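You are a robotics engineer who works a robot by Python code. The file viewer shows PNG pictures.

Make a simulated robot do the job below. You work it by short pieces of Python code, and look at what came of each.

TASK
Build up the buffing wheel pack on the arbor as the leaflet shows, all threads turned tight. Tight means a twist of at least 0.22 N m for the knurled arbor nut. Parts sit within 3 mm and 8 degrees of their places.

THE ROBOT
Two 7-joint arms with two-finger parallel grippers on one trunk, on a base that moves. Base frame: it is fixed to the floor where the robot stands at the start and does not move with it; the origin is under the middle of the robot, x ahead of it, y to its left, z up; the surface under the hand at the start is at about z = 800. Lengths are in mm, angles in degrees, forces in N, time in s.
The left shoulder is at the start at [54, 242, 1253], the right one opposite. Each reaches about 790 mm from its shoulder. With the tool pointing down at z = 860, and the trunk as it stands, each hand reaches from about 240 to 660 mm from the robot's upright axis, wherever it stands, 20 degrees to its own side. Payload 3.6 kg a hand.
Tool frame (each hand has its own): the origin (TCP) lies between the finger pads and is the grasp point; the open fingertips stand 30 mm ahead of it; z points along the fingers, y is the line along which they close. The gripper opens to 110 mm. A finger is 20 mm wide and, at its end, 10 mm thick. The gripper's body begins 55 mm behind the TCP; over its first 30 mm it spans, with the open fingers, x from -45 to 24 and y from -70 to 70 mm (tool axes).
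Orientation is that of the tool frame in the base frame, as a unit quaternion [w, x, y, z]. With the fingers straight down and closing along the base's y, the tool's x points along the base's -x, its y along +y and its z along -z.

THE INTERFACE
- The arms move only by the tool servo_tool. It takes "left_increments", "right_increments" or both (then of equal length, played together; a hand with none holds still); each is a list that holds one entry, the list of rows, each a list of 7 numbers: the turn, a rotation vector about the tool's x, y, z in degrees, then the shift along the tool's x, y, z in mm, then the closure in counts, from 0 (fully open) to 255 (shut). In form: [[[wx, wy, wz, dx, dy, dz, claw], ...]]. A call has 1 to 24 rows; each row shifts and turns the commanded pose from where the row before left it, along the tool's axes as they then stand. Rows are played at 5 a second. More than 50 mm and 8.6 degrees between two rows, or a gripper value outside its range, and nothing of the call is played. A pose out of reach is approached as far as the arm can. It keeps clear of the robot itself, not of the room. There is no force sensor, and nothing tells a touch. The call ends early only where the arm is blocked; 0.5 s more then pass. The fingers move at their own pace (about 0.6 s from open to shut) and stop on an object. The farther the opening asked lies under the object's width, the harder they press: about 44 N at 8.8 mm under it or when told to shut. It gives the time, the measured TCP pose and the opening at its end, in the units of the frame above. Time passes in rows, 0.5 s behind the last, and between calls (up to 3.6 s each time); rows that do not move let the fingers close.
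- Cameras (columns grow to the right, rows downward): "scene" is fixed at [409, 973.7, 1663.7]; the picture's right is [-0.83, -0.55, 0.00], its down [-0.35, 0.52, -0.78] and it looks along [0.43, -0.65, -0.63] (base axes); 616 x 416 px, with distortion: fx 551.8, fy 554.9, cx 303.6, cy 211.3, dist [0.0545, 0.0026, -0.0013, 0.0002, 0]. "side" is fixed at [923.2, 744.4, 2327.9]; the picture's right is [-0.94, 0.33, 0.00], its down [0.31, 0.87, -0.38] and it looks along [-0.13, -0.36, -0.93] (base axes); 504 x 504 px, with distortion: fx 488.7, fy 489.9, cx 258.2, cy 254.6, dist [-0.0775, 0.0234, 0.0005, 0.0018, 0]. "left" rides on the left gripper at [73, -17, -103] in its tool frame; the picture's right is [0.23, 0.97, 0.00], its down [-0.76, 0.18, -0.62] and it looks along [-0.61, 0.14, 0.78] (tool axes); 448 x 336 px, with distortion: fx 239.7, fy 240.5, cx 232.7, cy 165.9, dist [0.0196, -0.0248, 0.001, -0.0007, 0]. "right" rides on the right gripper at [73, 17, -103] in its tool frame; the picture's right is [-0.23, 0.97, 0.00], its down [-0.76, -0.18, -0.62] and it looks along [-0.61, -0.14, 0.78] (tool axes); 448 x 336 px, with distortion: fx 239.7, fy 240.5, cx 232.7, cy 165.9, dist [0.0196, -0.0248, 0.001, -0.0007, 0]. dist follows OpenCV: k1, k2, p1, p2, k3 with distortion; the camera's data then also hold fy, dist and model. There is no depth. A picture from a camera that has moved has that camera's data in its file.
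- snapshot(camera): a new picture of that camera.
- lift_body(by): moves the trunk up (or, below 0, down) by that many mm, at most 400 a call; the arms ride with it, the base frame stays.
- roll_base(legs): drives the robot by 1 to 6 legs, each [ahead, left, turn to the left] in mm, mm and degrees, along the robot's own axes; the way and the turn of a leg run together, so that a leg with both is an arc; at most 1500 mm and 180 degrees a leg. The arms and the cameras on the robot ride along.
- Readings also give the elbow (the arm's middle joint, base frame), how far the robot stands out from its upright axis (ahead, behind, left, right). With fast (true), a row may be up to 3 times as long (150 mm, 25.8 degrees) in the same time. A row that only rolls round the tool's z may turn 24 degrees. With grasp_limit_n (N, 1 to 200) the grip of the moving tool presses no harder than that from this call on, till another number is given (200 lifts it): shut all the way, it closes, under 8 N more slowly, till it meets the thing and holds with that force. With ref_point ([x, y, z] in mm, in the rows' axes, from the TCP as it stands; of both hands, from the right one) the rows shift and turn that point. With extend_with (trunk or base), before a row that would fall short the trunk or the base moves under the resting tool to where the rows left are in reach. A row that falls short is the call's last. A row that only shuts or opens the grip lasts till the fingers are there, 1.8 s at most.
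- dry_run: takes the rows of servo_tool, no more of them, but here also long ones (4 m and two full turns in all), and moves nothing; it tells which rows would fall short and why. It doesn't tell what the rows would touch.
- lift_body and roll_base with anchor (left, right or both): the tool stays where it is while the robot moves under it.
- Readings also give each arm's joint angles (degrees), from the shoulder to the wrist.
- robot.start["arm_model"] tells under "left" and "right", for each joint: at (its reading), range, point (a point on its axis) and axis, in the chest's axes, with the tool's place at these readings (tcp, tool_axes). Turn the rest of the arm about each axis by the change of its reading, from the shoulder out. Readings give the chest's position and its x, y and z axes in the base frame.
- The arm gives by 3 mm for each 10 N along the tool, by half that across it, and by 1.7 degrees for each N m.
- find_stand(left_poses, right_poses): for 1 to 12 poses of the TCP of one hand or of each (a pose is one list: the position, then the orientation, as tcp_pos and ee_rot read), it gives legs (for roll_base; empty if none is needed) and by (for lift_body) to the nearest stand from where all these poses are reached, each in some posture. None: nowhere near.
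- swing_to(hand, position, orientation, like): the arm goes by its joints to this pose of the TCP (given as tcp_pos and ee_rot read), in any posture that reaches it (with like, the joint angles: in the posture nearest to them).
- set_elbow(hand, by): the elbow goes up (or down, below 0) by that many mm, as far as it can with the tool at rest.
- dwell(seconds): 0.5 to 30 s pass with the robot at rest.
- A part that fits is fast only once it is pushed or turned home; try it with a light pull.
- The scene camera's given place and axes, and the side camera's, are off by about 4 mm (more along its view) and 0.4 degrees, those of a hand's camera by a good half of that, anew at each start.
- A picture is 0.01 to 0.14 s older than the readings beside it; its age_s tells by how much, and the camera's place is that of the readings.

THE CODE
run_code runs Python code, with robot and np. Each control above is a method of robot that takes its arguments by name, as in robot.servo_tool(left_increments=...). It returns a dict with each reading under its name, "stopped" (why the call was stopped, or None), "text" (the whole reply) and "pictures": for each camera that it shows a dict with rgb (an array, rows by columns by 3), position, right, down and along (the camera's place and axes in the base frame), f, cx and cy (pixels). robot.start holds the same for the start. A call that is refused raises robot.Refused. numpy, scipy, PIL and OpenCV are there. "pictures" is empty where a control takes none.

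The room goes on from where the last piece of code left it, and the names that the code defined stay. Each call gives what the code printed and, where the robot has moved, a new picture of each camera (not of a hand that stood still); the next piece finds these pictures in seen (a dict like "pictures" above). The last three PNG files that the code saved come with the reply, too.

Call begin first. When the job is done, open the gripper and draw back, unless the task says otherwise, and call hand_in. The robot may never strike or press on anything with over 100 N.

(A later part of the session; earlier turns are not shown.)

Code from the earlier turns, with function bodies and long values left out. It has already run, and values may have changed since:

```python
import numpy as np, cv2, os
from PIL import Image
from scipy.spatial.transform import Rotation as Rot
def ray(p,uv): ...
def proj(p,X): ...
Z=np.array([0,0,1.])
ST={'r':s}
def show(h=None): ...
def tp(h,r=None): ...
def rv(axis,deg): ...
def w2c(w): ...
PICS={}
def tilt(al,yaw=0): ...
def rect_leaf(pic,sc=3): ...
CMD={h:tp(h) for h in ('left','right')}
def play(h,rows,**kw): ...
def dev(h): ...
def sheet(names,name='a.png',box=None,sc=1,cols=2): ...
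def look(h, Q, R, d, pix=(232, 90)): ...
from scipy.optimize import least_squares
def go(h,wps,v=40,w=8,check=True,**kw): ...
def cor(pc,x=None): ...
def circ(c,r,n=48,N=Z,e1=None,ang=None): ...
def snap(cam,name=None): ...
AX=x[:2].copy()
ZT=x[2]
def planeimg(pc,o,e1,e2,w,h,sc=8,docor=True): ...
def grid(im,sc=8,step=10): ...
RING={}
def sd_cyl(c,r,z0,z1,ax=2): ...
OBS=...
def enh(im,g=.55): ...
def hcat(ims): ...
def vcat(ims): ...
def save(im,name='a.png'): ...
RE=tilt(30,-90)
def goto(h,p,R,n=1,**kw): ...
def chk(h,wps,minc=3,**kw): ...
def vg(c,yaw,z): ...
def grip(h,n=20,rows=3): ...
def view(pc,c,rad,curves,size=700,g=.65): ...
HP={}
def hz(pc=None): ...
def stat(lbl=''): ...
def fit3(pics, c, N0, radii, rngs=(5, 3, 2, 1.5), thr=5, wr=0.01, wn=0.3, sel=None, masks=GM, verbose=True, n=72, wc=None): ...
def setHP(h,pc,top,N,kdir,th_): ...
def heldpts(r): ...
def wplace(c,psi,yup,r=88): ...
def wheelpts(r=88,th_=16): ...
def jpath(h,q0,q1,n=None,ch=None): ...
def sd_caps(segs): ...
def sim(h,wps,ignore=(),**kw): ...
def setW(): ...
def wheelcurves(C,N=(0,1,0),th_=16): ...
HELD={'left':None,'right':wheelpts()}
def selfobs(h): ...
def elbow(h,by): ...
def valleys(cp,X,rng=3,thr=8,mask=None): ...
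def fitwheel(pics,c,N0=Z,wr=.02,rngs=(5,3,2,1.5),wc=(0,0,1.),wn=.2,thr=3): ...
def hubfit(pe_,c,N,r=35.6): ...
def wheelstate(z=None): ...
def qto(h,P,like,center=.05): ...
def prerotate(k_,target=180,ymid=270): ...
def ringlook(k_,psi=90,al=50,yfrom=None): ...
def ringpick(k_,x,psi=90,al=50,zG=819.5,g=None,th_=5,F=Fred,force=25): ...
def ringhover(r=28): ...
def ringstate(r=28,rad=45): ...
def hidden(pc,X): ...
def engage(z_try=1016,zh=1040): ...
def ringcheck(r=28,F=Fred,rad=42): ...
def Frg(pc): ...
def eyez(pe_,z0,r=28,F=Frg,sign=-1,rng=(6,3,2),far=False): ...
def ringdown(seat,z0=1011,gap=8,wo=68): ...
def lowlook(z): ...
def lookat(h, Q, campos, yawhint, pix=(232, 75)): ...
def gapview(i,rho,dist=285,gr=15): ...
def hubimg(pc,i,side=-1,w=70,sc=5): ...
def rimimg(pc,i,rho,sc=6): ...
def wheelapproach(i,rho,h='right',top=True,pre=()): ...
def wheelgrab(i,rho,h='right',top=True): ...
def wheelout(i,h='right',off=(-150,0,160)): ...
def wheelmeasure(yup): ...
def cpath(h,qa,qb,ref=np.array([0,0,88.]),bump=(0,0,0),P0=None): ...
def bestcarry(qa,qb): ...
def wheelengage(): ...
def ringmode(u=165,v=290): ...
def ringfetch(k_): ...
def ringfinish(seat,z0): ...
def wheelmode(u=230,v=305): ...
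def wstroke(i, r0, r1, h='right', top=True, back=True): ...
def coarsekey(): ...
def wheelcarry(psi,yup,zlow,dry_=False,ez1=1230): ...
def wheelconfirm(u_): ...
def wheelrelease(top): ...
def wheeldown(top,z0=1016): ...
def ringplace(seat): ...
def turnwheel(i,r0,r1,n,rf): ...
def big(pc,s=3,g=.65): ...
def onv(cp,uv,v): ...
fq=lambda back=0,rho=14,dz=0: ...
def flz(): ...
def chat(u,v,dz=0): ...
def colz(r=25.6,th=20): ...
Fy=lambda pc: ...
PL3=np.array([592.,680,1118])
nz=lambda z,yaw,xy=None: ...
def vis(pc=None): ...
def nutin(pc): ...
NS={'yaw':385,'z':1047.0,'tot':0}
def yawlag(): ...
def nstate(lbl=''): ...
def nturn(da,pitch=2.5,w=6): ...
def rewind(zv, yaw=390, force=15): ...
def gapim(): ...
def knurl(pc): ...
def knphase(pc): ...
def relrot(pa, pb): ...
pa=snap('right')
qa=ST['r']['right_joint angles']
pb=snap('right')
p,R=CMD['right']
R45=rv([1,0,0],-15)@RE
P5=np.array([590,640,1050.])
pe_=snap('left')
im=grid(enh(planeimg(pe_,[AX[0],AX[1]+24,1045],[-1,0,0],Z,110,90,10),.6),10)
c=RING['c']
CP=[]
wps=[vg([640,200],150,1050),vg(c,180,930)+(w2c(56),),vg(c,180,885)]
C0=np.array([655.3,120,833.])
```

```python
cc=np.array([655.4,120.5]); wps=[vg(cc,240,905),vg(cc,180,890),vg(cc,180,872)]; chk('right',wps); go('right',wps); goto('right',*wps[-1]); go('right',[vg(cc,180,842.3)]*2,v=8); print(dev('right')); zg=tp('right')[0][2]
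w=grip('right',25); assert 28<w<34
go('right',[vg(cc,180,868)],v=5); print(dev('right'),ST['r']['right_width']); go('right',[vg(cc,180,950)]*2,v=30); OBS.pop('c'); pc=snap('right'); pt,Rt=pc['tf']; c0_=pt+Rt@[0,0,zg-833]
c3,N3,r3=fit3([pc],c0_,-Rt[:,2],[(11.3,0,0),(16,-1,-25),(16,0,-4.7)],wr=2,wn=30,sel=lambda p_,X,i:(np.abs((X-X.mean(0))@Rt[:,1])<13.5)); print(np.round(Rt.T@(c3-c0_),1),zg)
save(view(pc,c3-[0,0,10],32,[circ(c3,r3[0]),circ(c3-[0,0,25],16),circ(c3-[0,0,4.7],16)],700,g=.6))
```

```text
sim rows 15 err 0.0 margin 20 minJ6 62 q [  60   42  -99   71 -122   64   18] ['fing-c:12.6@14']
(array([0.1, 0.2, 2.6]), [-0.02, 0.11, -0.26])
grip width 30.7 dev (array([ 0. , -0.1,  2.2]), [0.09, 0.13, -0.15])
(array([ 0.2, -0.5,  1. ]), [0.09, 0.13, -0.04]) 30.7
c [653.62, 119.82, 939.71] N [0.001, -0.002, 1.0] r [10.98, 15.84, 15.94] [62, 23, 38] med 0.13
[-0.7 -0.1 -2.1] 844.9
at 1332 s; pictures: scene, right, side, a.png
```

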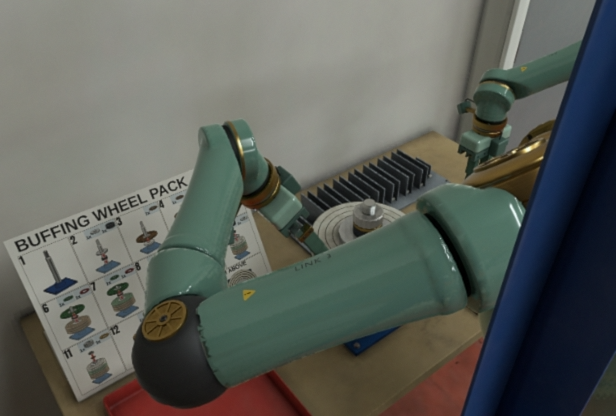

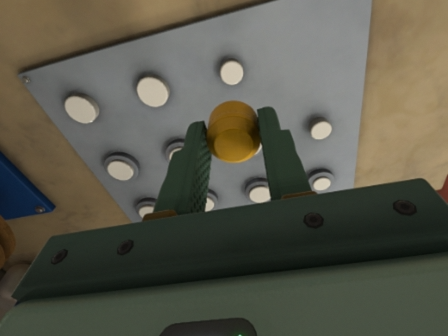

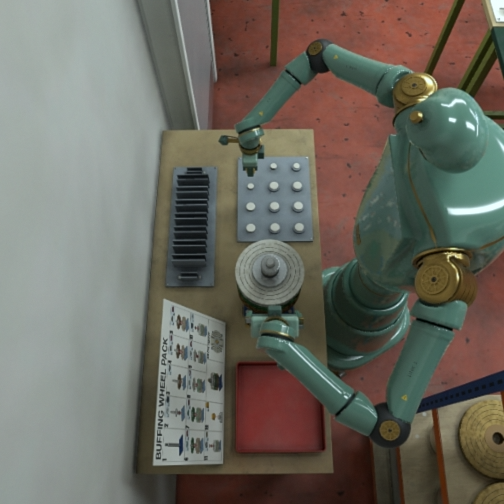

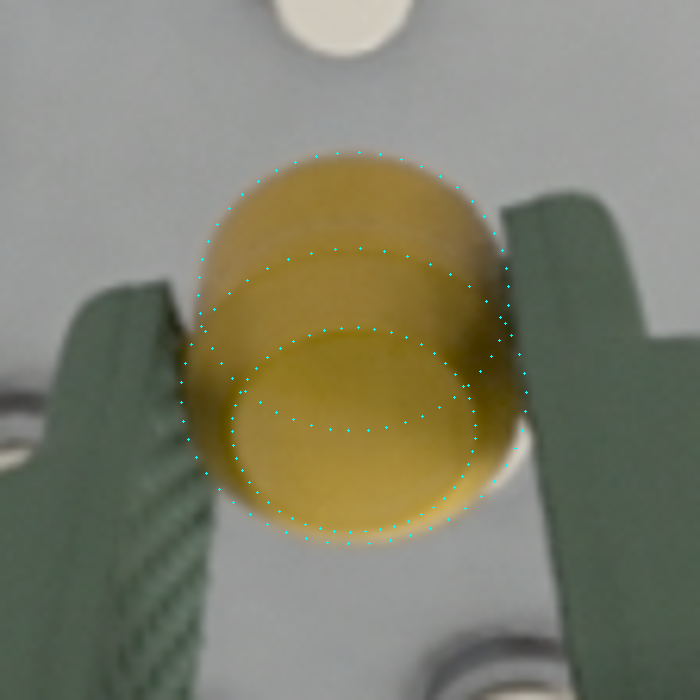

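```python
setHP('right',pc,pt+Rt@[0,0,11],-Rt[:,2],Rt[:,0],25); HP['F']=np.diag([1.,-1,-1]); HELD['right']=heldpts(16); print(HP)
wps=[vg([640,200],170,1060),vg([620,350],140,1150),nz(1115,110,[600,450]),nz(1105,100),nz(1092,100)]; chk('right',wps,held=heldpts(16)); go('right',wps,v=30); goto('right',*nz(1087,100)); go('right',[nz(1087,100)]*2)
pc,d1,d2=vis(); pe_=snap('left'); top=hz(pc)+[0,0,25]; print(np.round(hz(pc),1),np.round(hz(pc)-d1,1))
c3,N3,r3=fit3([pc,pe_],top,Z,[(11,0,0),(15.8,-1,-25)],wr=3,wn=30,sel=lambda p_,X,i:(np.abs((X-X.mean(0))@pc['tf'][1][:,1])<13.5)); print(np.round(c3-top,1))
save(hcat([view(pc,top-[0,0,20],40,[circ(top,11),circ(top-[0,0,25],15.8),circ([*AX,1060],24.2)],700,g=.55),view(pe_,top-[0,0,25],45,[circ(top,11),circ(top-[0,0,25],15.8),circ([*AX,ZT],9.5),circ([*AX,1060],24.2)],900,g=.55)]))
```

```text
{'h': 'right', 'c': array([-0.,  0., 36.]), 'F': array([[ 1.,  0.,  0.],
       [ 0., -1.,  0.],
       [ 0.,  0., -1.]]), 'th': 25, 'ka': 180}
sim rows 23 err 0.0 margin 23 minJ6 72 q [  88    0  -96   87 -125  101  135] ['held-thread:12.0@22', 'fing-thread:18.4@22']
[ 597.4  512.1 1086.4] [ 597.   511.9 1086. ]
c [597.37, 513.34, 1113.51] N [0.0, -0.0, 1.0] r [11.65, 16.72] [65, 21, 3, 21] med 0.4
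[-0.1  1.2  2.1]
at 1338 s; pictures: scene, right, side, a.png
```

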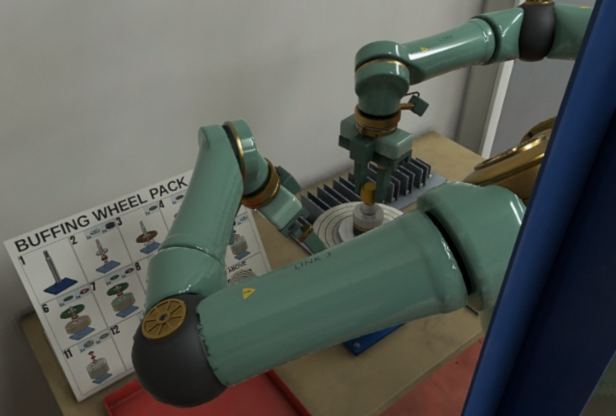

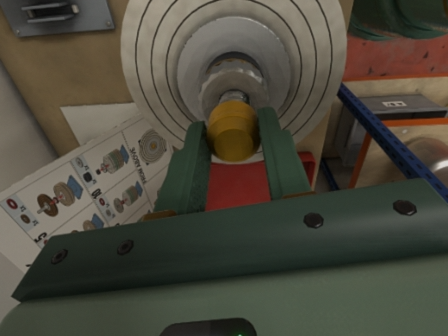

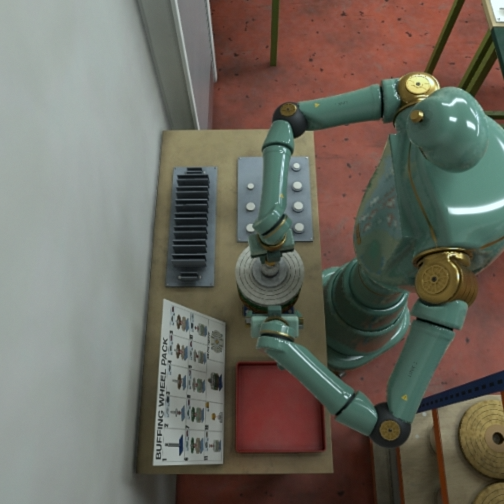

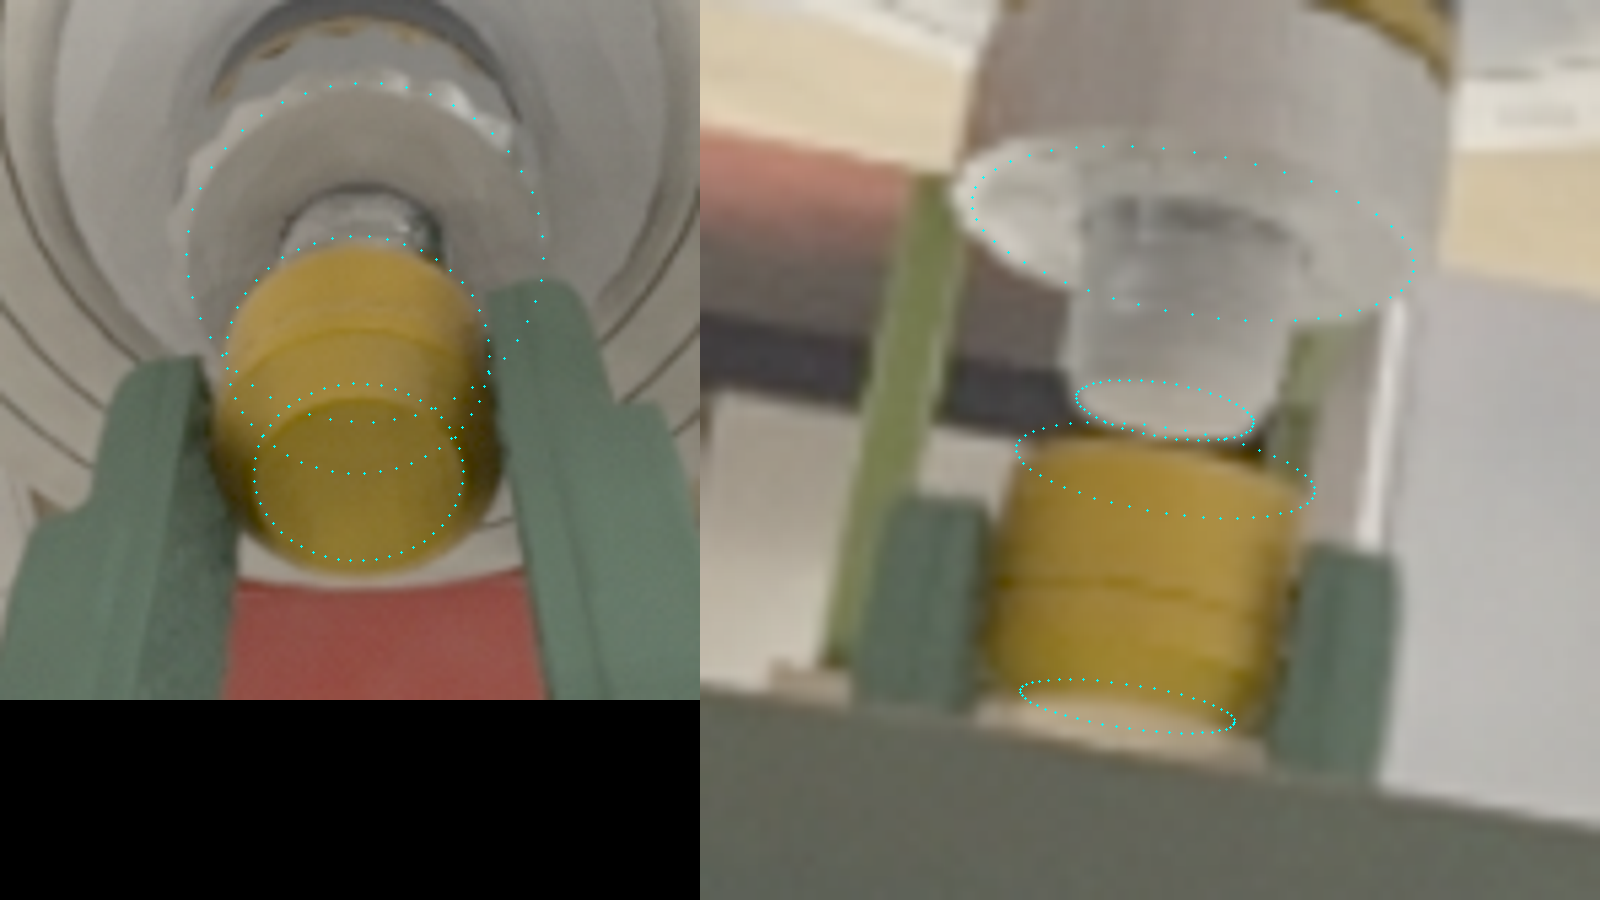

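```python
HP['c']=np.array([-.4,0,34.6])
for i in range(2):
    go('right',[nz(1084,100)]*3,v=3); pc,d1,d2=vis(); e=hz(pc)-d1-[*AX,1084]; print(np.round(e,1)); p,R=CMD['right']; CMD['right']=(p+.7*e,R)
def capin(pc):
    top=hz(pc)+[0,0,25]; c3,N3,r3=fit3([pc],top,Z,[(11,0,0),(15.8,-1,-25)],wr=30,wn=30,wc=(0,0,0),rngs=(3,2,1.5),sel=lambda p_,X,i:(np.abs((X-X.mean(0))@pc['tf'][1][:,1])<13.5),verbose=False); return np.round(pc['tf'][1].T@(c3-top),1)
z=1084; CZ=[]
while z>1060:
    z-=2; go('right',[nz(z,100)]*3,v=2); pc,d1,d2=vis(); zv=(hz(pc)-d1)[2]; CZ.append((z,zv)); print(z,'read',np.round(hz(pc),1),'vis',np.round(hz(pc)-d1,1),'in hand',capin(pc))
    if zv-z>2.2: break
pe_=snap('left'); top=hz(pc)+[0,0,25]
save(hcat([view(pc,top-[0,0,20],40,[circ(top,11),circ(top-[0,0,25],15.8),circ([*AX,1060],24.2)],700,g=.55),view(pe_,top-[0,0,25],45,[circ(top,11),circ(top-[0,0,25],15.8),circ([*AX,1060],24.2)],900,g=.55)]))
```

```text
[ 1.5 -0.4 -0.1]
[ 0.1 -0.4 -0.8]
1082 read [ 596.4  511.5 1082.6] vis [ 596.   511.7 1082.4] in hand [ 1.2  0.2 -3. ]
1080 read [ 595.4  512.1 1082.3] vis [ 596.5  511.8 1080.8] in hand [ 1.1  0.2 -2.9]
1078 read [ 596.   511.3 1079.4] vis [ 596.7  511.4 1078.2] in hand [ 1.3  0.3 -3.2]
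1076 read [ 595.7  512.1 1076.5] vis [ 596.2  512.2 1075.7] in hand [ 1.8  0.4 -4.4]
1074 read [ 596.2  512.2 1074.9] vis [ 596.3  511.9 1074.2] in hand [ 1.6  0.4 -3.8]
1072 read [ 597.2  512.2 1072.1] vis [ 596.6  512.  1071.6] in hand [ 2.   0.4 -4.9]
1070 read [ 597.5  511.7 1071.3] vis [ 596.6  512.  1069.8] in hand [ 1.1  0.2 -2.8]
1068 read [ 596.3  511.6 1069.6] vis [ 595.7  512.3 1068.3] in hand [ 1.4  0.3 -3.2]
1066 read [ 595.7  511.5 1066.8] vis [ 596.   512.1 1065.9] in hand [ 1.1  0.2 -2.9]
1064 read [ 595.9  511.9 1064.6] vis [ 595.9  512.  1064.4] in hand [ 1.   0.2 -2.5]
1062 read [ 596.   511.9 1064.8] vis [ 595.9  512.1 1064.5] in hand [ 1.   0.2 -2.6]
at 1347 s; pictures: scene, right, side, a.png
```

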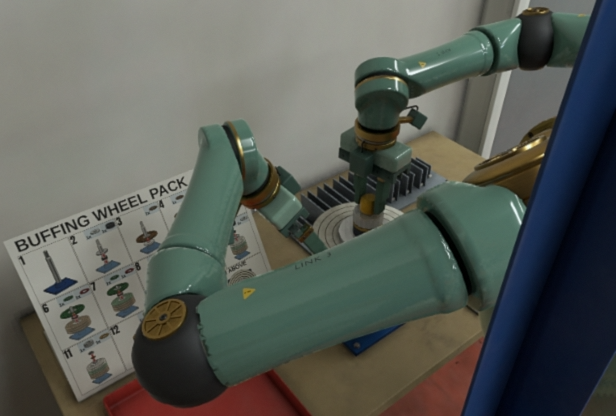

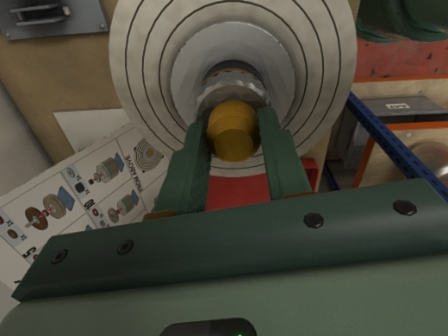

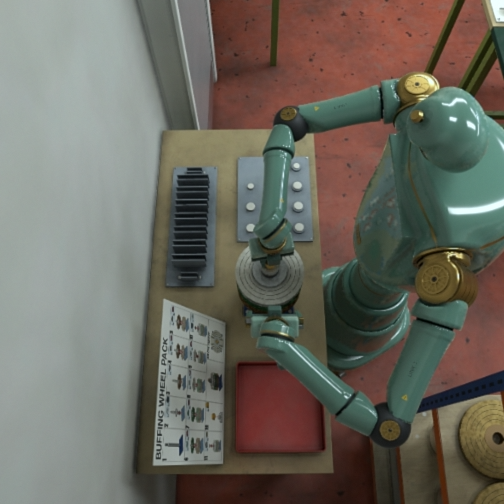

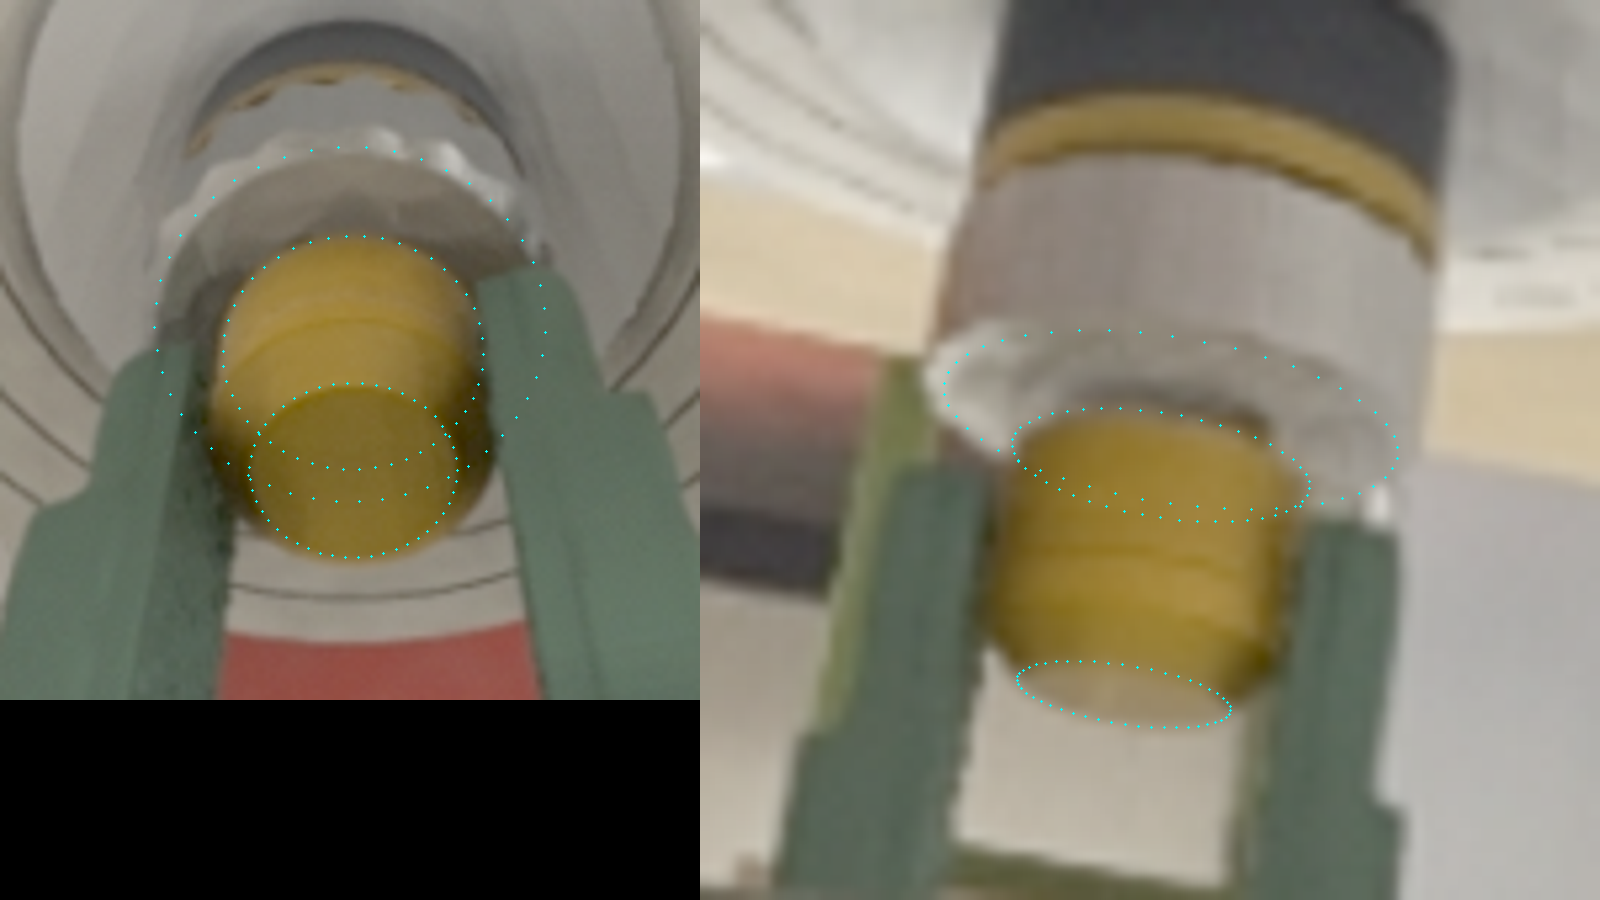

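```python
for z in (1060,1058,1064.4,1066,1067.5):
    go('right',[nz(z,100)]*3,v=2); pc,d1,d2=vis(); zv=(hz(pc)-d1)[2]; print(z,'read',np.round(hz(pc),1),'vis',np.round(hz(pc)-d1,1),'in hand',capin(pc),ST['r']['right_width'])
pe_=snap('left'); top=hz(pc)+[0,0,25]
save(hcat([view(pc,top-[0,0,20],40,[circ(top,11),circ(top-[0,0,25],15.8),circ([*AX,1060],24.2)],700,g=.55),view(pe_,top-[0,0,25],45,[circ(top,11),circ(top-[0,0,25],15.8),circ([*AX,1060],24.2)],900,g=.55)]))
```

```text
1060 read [ 596.   511.9 1064.8] vis [ 596.   512.1 1064.5] in hand [ 1.   0.2 -2.6] 30.7
1058 read [ 596.   511.9 1064.7] vis [ 595.9  512.1 1064.5] in hand [ 1.   0.2 -2.5] 30.7
1064.4 read [ 596.8  511.9 1065.3] vis [ 596.3  512.3 1064.9] in hand [ 1.   0.2 -2.4] 30.7
1066 read [ 596.3  511.8 1065.2] vis [ 596.4  512.4 1064.9] in hand [ 1.   0.2 -2.6] 30.7
1067.5 read [ 596.   512.4 1069.4] vis [ 595.8  512.2 1068.3] in hand [ 1.4  0.3 -3.2] 30.7
at 1352 s; pictures: scene, right, side, a.png
```

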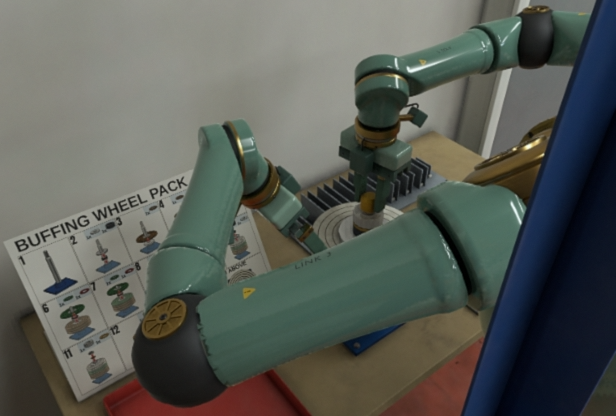

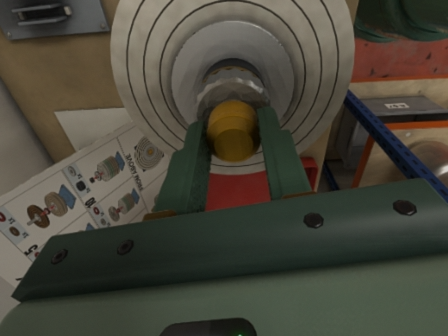

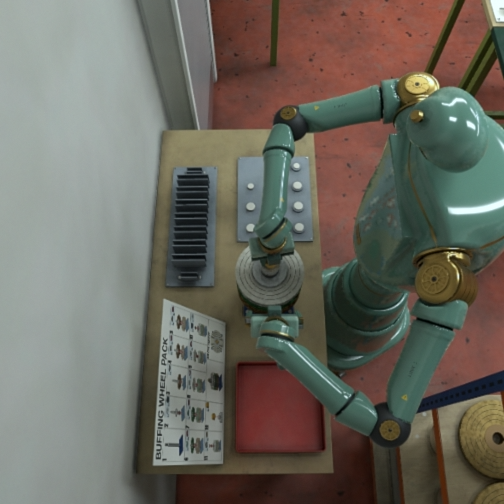

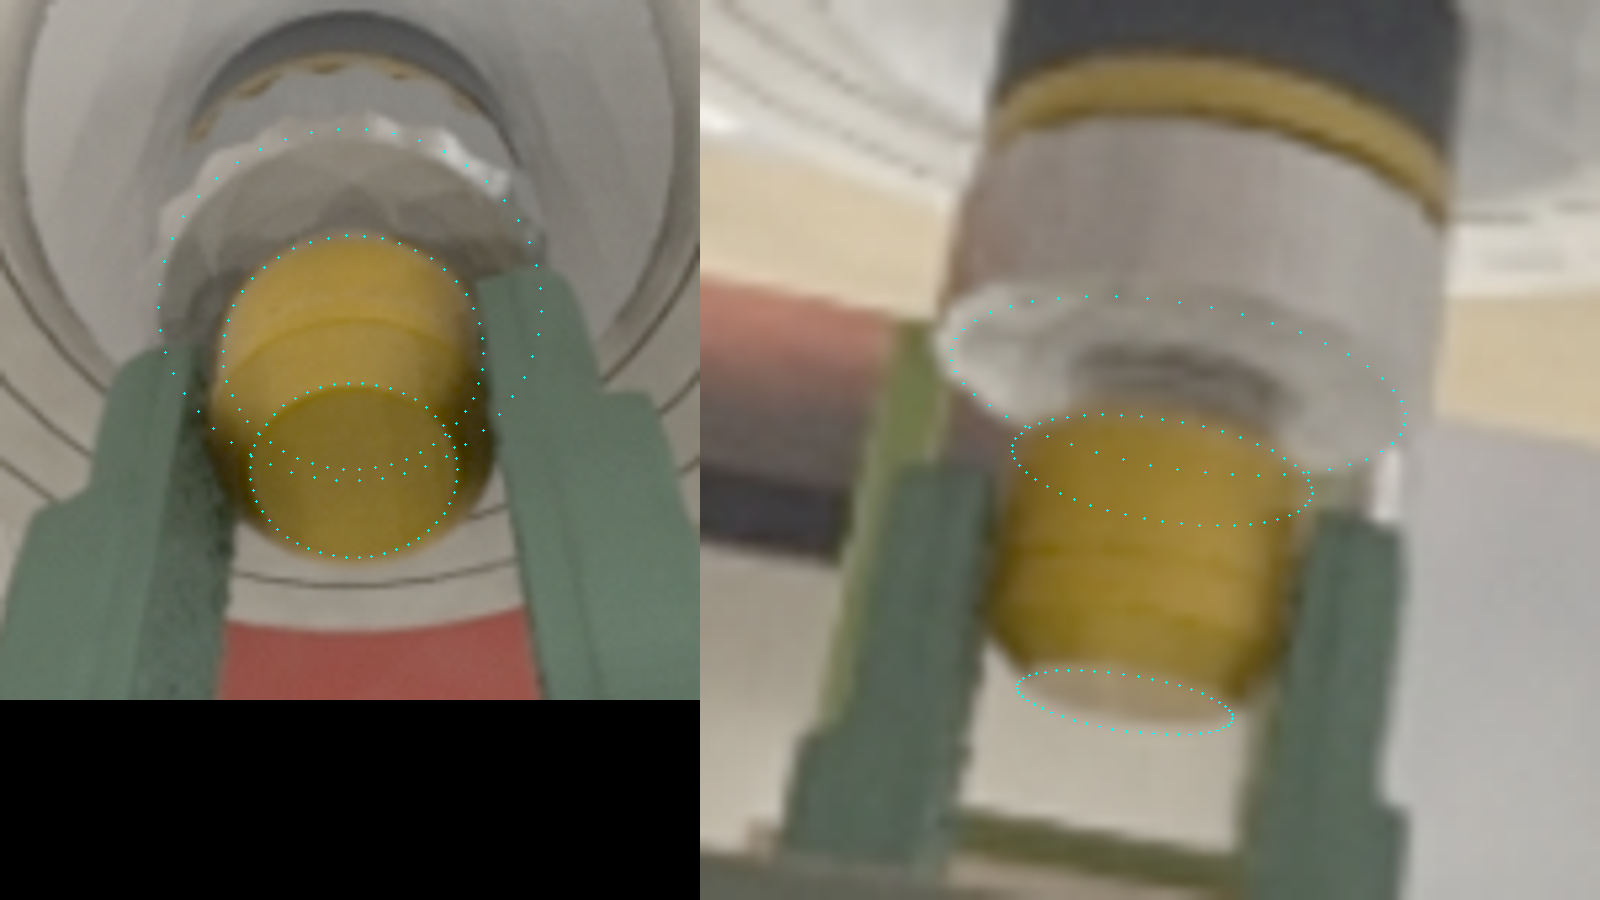

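```python
go('right',[nz(1064,100)]*3,v=2)
print([(k,v['cam']) for k,v in PICS.items()][:80])
```

```text
[('leaf0', 'left'), ('leaf1', 'left'), ('leaf2', 'left'), ('leaf3', 'left'), ('leaf4', 'left'), ('arb0', 'left'), ('L0', 'left'), ('L1', 'left'), ('L2', 'left'), ('L3', 'left'), ('L4', 'left'), ('L5', 'left'), ('L6', 'left'), ('L7', 'left'), ('R0', 'right'), ('R1', 'right'), ('R2', 'right'), ('R3', 'right'), ('R4', 'right'), ('R5', 'right'), ('R6', 'right'), ('R7', 'right'), ('R8', 'right'), ('R9', 'right'), ('R10', 'right'), ('R11', 'right'), ('R12', 'right'), ('R13', 'right'), ('R14', 'right'), ('R15', 'right'), ('K0', 'right'), ('K1', 'right'), ('L8', 'left'), ('L9', 'left'), ('L10', 'left'), ('L11', 'left'), ('L12', 'left'), ('L13', 'left'), ('A0', 'left'), ('A1', 'left'), ('A2', 'left'), ('G0', 'right'), ('G1', 'right'), ('B1a', 'left'), ('B2a', 'left'), ('E0', 'left'), ('E1', 'left'), ('E2', 'left'), ('F1a', 'right'), ('F1b', 'right'), ('F1g', 'right'), ('E3', 'left'), ('W6a', 'right'), ('W6g', 'right'), ('gap5_20', 'right'), ('gap4_20', 'right'), ('gap3_20', 'right'), ('gap2_20', 'right'), ('gap1_20', 'right'), ('gap2', 'right'), ('gap4', 'right'), ('gap5', 'right')]
at 1352 s; pictures: scene, right, side
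```

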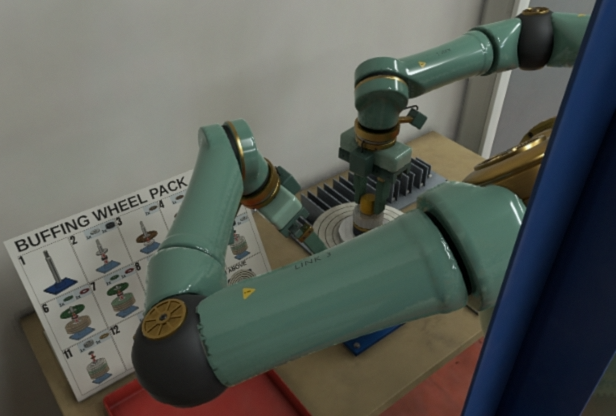

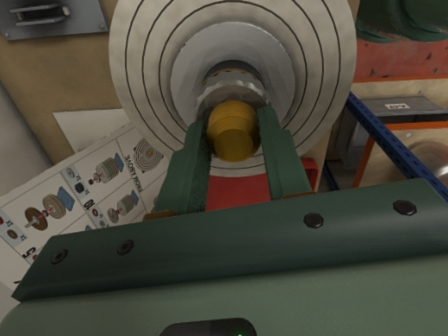

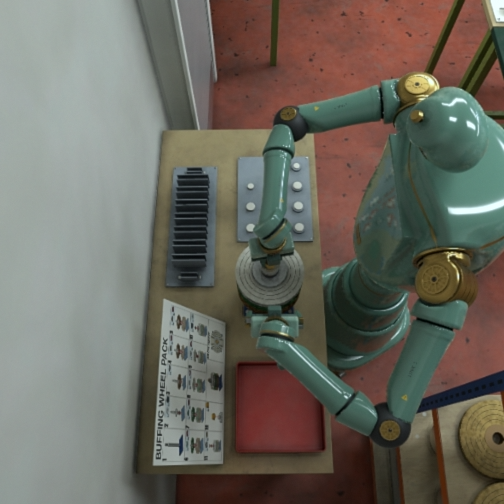

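```python
sheet(['leaf0','leaf1','leaf2','leaf3','leaf4'],name='a.png',sc=1.3,cols=3)
ims=[]
for n in ('leaf1','leaf2','leaf3','leaf4'):
    im=rect_leaf(PICS[n],4); ims.append(im[840:1200,:1400])
Image.fromarray(vcat(ims)).save('b.png')
```

```text
at 1352 s; pictures: a.png, b.png
```

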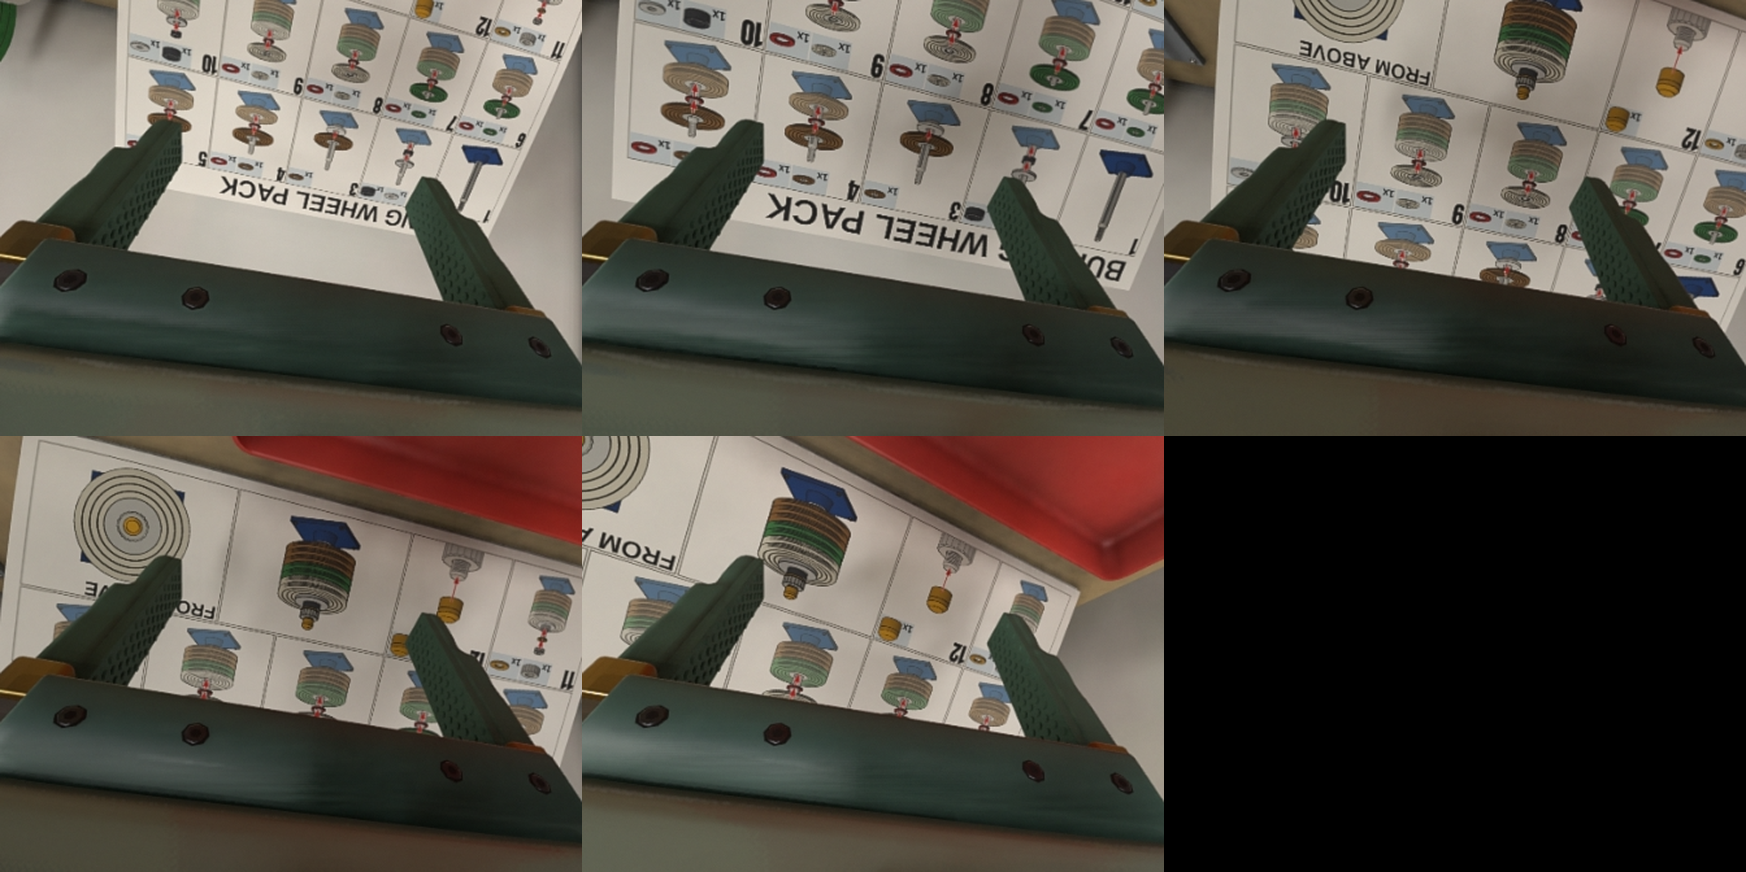

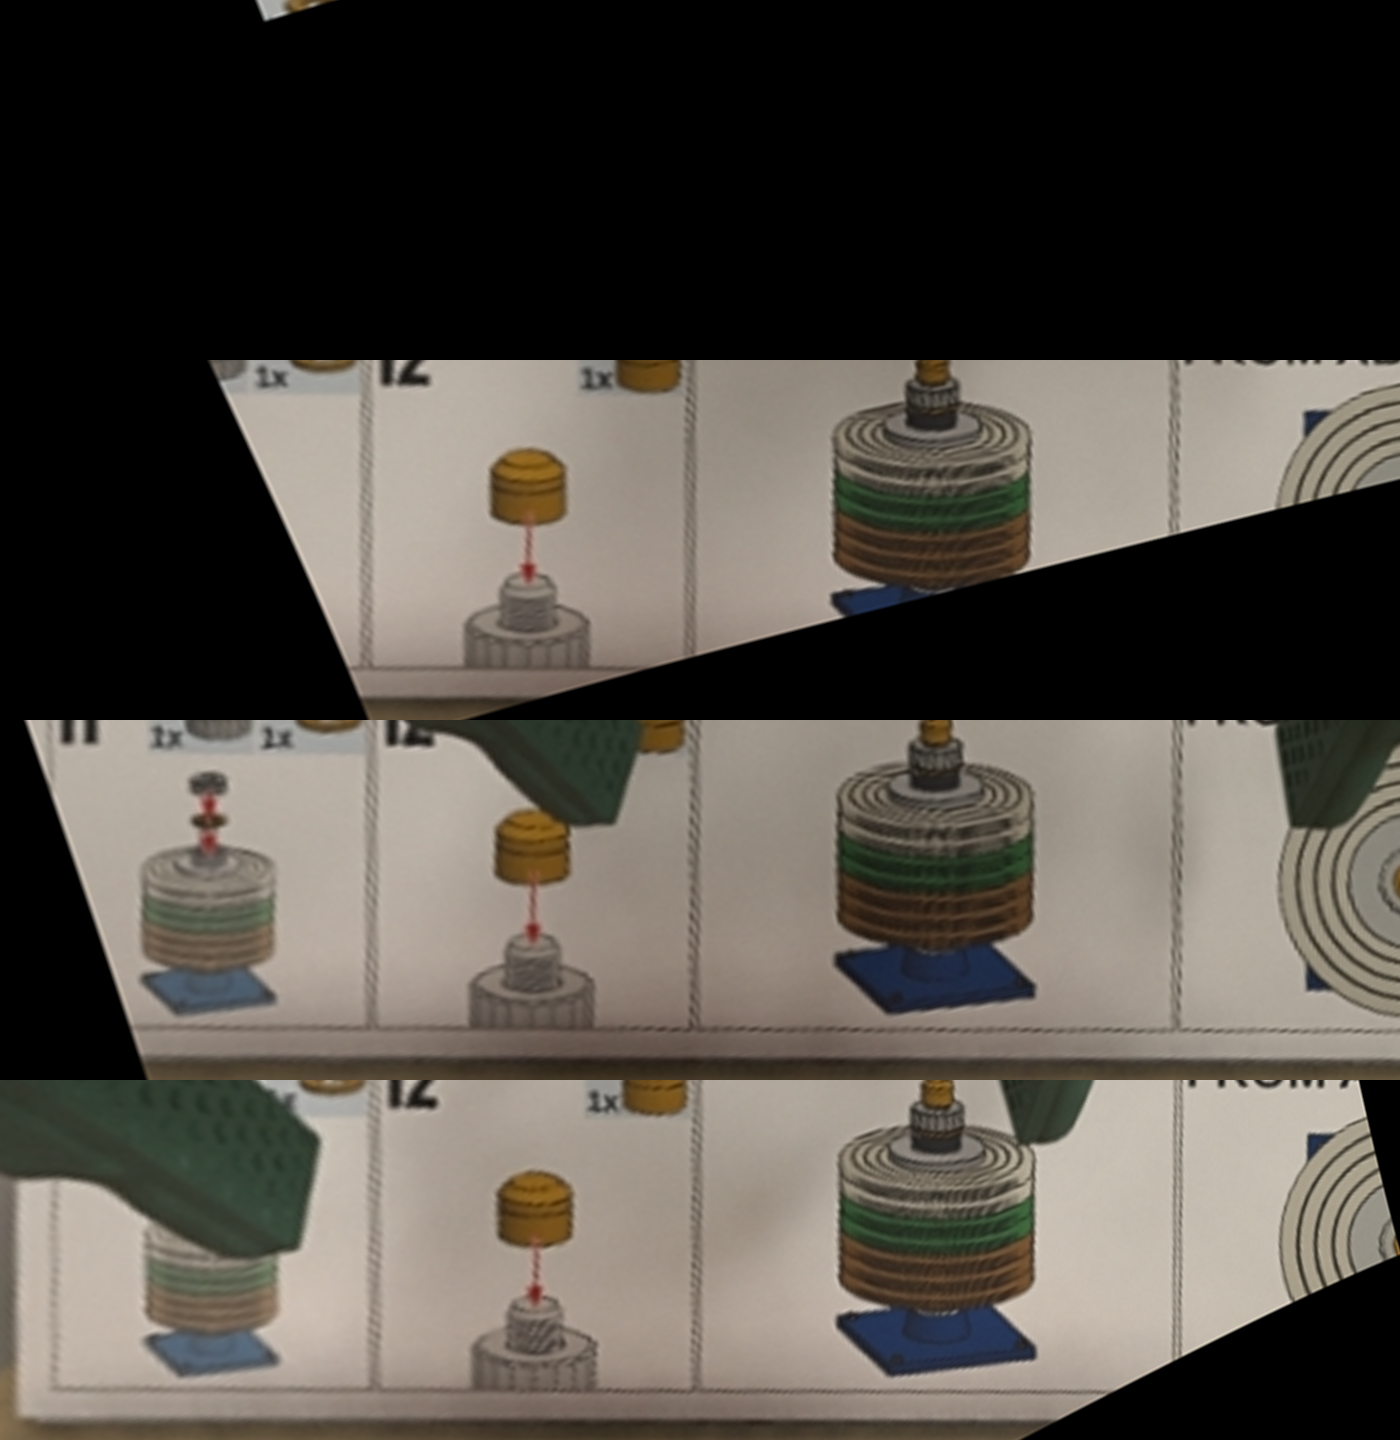

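```python
ims=[]
for n,cx in (('leaf2',932),('leaf3',935),('leaf4',936)):
    im=rect_leaf(PICS[n],12); ims.append(enh(im[800*3:990*3,(cx-102)*3:(cx+102)*3],.7))
out=hcat(ims)
for y in range(0,570,30): cv2.line(out,(0,y),(8,y),(0,255,255),1)
save(out)
```

```text
Python died in this piece (out of memory, or a crash in a library). The names are as they were before it; the robot is as its last call left it.
at 1352 s; pictures: none, as the robot has not moved
```

```python
def leafcrop(pic,x0,x1,y0,y1,sc=12):
    TL=np.array([880.2,1036,1064.5]);TR=np.array([879.6,617.5,1065.3]);BL=np.array([728.6,1036,806])
    gx,gy=np.meshgrid(np.linspace(x0,x1,int((x1-x0)*sc)+1)/420,np.linspace(y0,y1,int((y1-y0)*sc)+1)/300)
    X=TL+gx[...,None]*(TR-TL)+gy[...,None]*(BL-TL); uv=proj(pic,X.reshape(-1,3)).reshape(*gx.shape,2).astype(np.float32)
    return cv2.remap(pic['rgb'],uv[...,0],uv[...,1],cv2.INTER_CUBIC)
ims=[enh(leafcrop(PICS[n],cx/4-26,cx/4+26,198,250,11),.7) for n,cx in (('leaf2',932),('leaf3',935),('leaf4',936))]
save(hcat(ims)); show('right')
```

```text
right T [ 595.6  511.3 1100.4] x [0.175, -0.985, -0.002] z [0.001, 0.002, -1.0] w 30.7 J [79.6, 0.4, -91.3, 85.4, -135.6, 106.0, 131.9] elb [ 546.   227.2 1304.6]
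base [205.4 440.6] -19.2 chest [ 219.9  441.6 1374.9] t 1352.4 stopped None
at 1352 s; pictures: a.png
```

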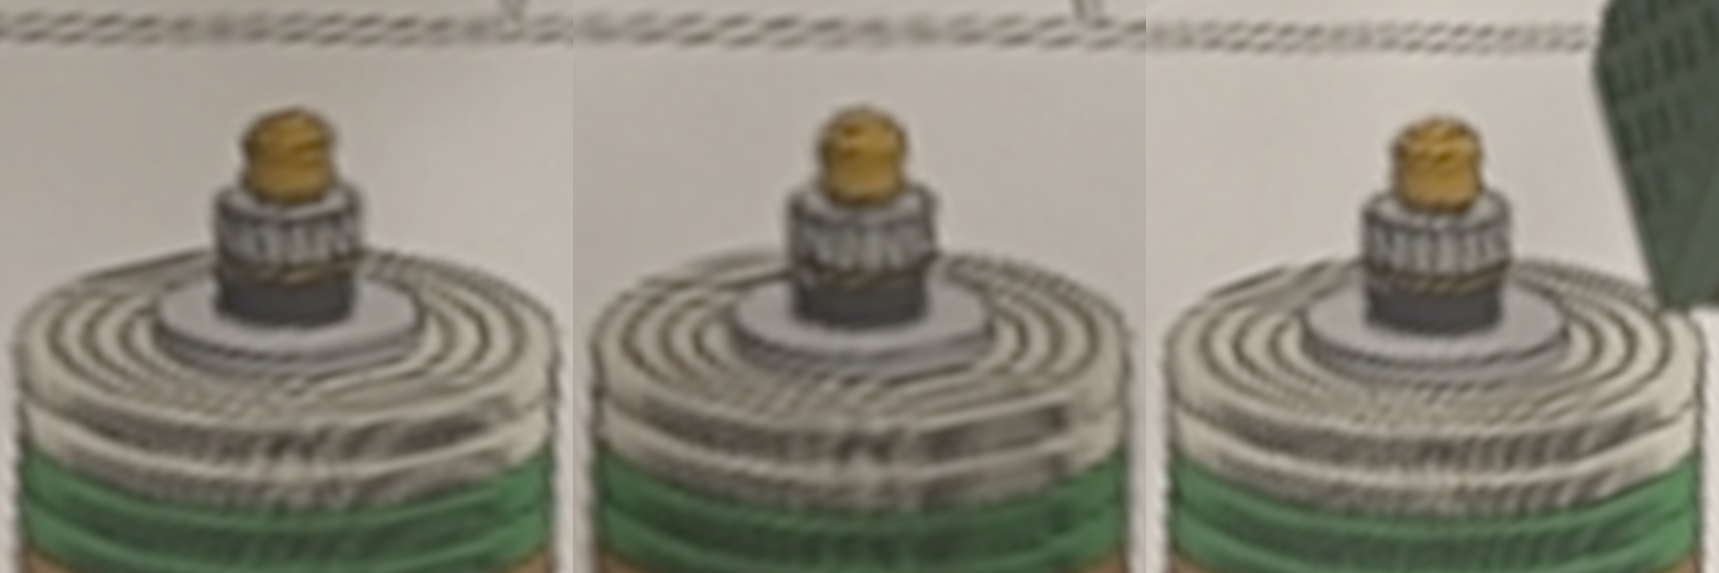

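```python
go('right',[nz(1064.3,100)]*2,v=2); play('right',[[0,0,0,0,0,0,w2c(46)]]*3); HP['c']=np.array([0,0,34.6]); go('right',[nz(1064.3,100)],check=False)
play('right',[[0,0,-280/13,0,0,0,w2c(46)]]*13+[[0,0,0,0,0,0,w2c(46)]]); go('right',[nz(1064.3,380)]*2,check=False)
pc,d1,d2=vis(); e=hz(pc)-d1-[*AX,1064.3]; p,R=CMD['right']; CMD['right']=(p+.7*e,R); go('right',[nz(1064.3,380)]*2,check=False); print(np.round(e,1))
w=grip('right',20); NS.update(yaw=380,z=1064.3,tot=0); nstate('held'); NS['z']=1061.8; go('right',[nz(NS['z'],380)]*2,v=2); nstate('pressed')
for i in range(4):
    nturn(70,0); pc,zv,lag=nstate()
```

```text
[-0.5 -0.2  0.3]
grip width 30.8 dev (array([ 0.1, -1. ,  0.9]), [0.11, 0.04, -0.01])
held yaw 380 tot 0 cmd z 1064.3 read [ 596.6  511.3 1065.7] vis [ 596.2  512.1 1065. ] rot [0.12, 0.07, -0.08] J7 -136.1 w 30.8
pressed yaw 380 tot 0 cmd z 1061.8 read [ 596.7  511.3 1065.7] vis [ 596.3  512.  1065. ] rot [0.1, 0.05, -0.14] J7 -136.1 w 30.8
 yaw 310 tot 70 cmd z 1061.8 read [ 595.8  512.2 1063.7] vis [ 595.9  512.5 1063.3] rot [-0.07, -0.18, 0.29] J7 -66.9 w 31.0
 yaw 240 tot 140 cmd z 1061.8 read [ 596.6  512.6 1063.5] vis [ 596.8  512.9 1062.7] rot [0.03, -0.11, 0.16] J7 1.1 w 31.3
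 yaw 170 tot 210 cmd z 1061.8 read [ 596.2  511.9 1062.2] vis [ 596.3  512.1 1062.4] rot [0.08, 0.07, 0.32] J7 67.9 w 31.3
 yaw 100 tot 280 cmd z 1061.8 read [ 596.7  512.  1062.9] vis [ 596.4  512.  1062.2] rot [-0.07, 0.12, -0.12] J7 132.6 w 31.4
at 1373 s; pictures: scene, side
```

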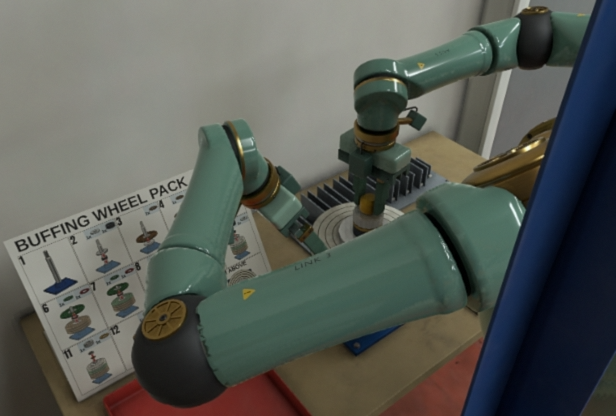

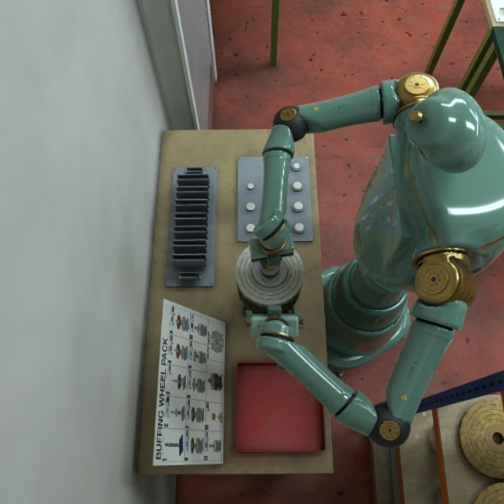

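```python
pc=snap('right'); pe_=snap('left'); print(capin(pc)); top=np.r_[AX,1089.5]
save(hcat([view(pc,hz(pc)+[0,0,5],40,[circ(hz(pc)+[0,0,25],11),circ(hz(pc),15.8),circ([*AX,1060],24.2)],700,g=.55),view(pe_,top-[0,0,25],45,[circ(top,11),circ(top-[0,0,25],15.8),circ([*AX,1060],24.2)],900,g=.55)]))
```

```text
[ 0.4  0.1 -4.4]
at 1373 s; pictures: a.png
```

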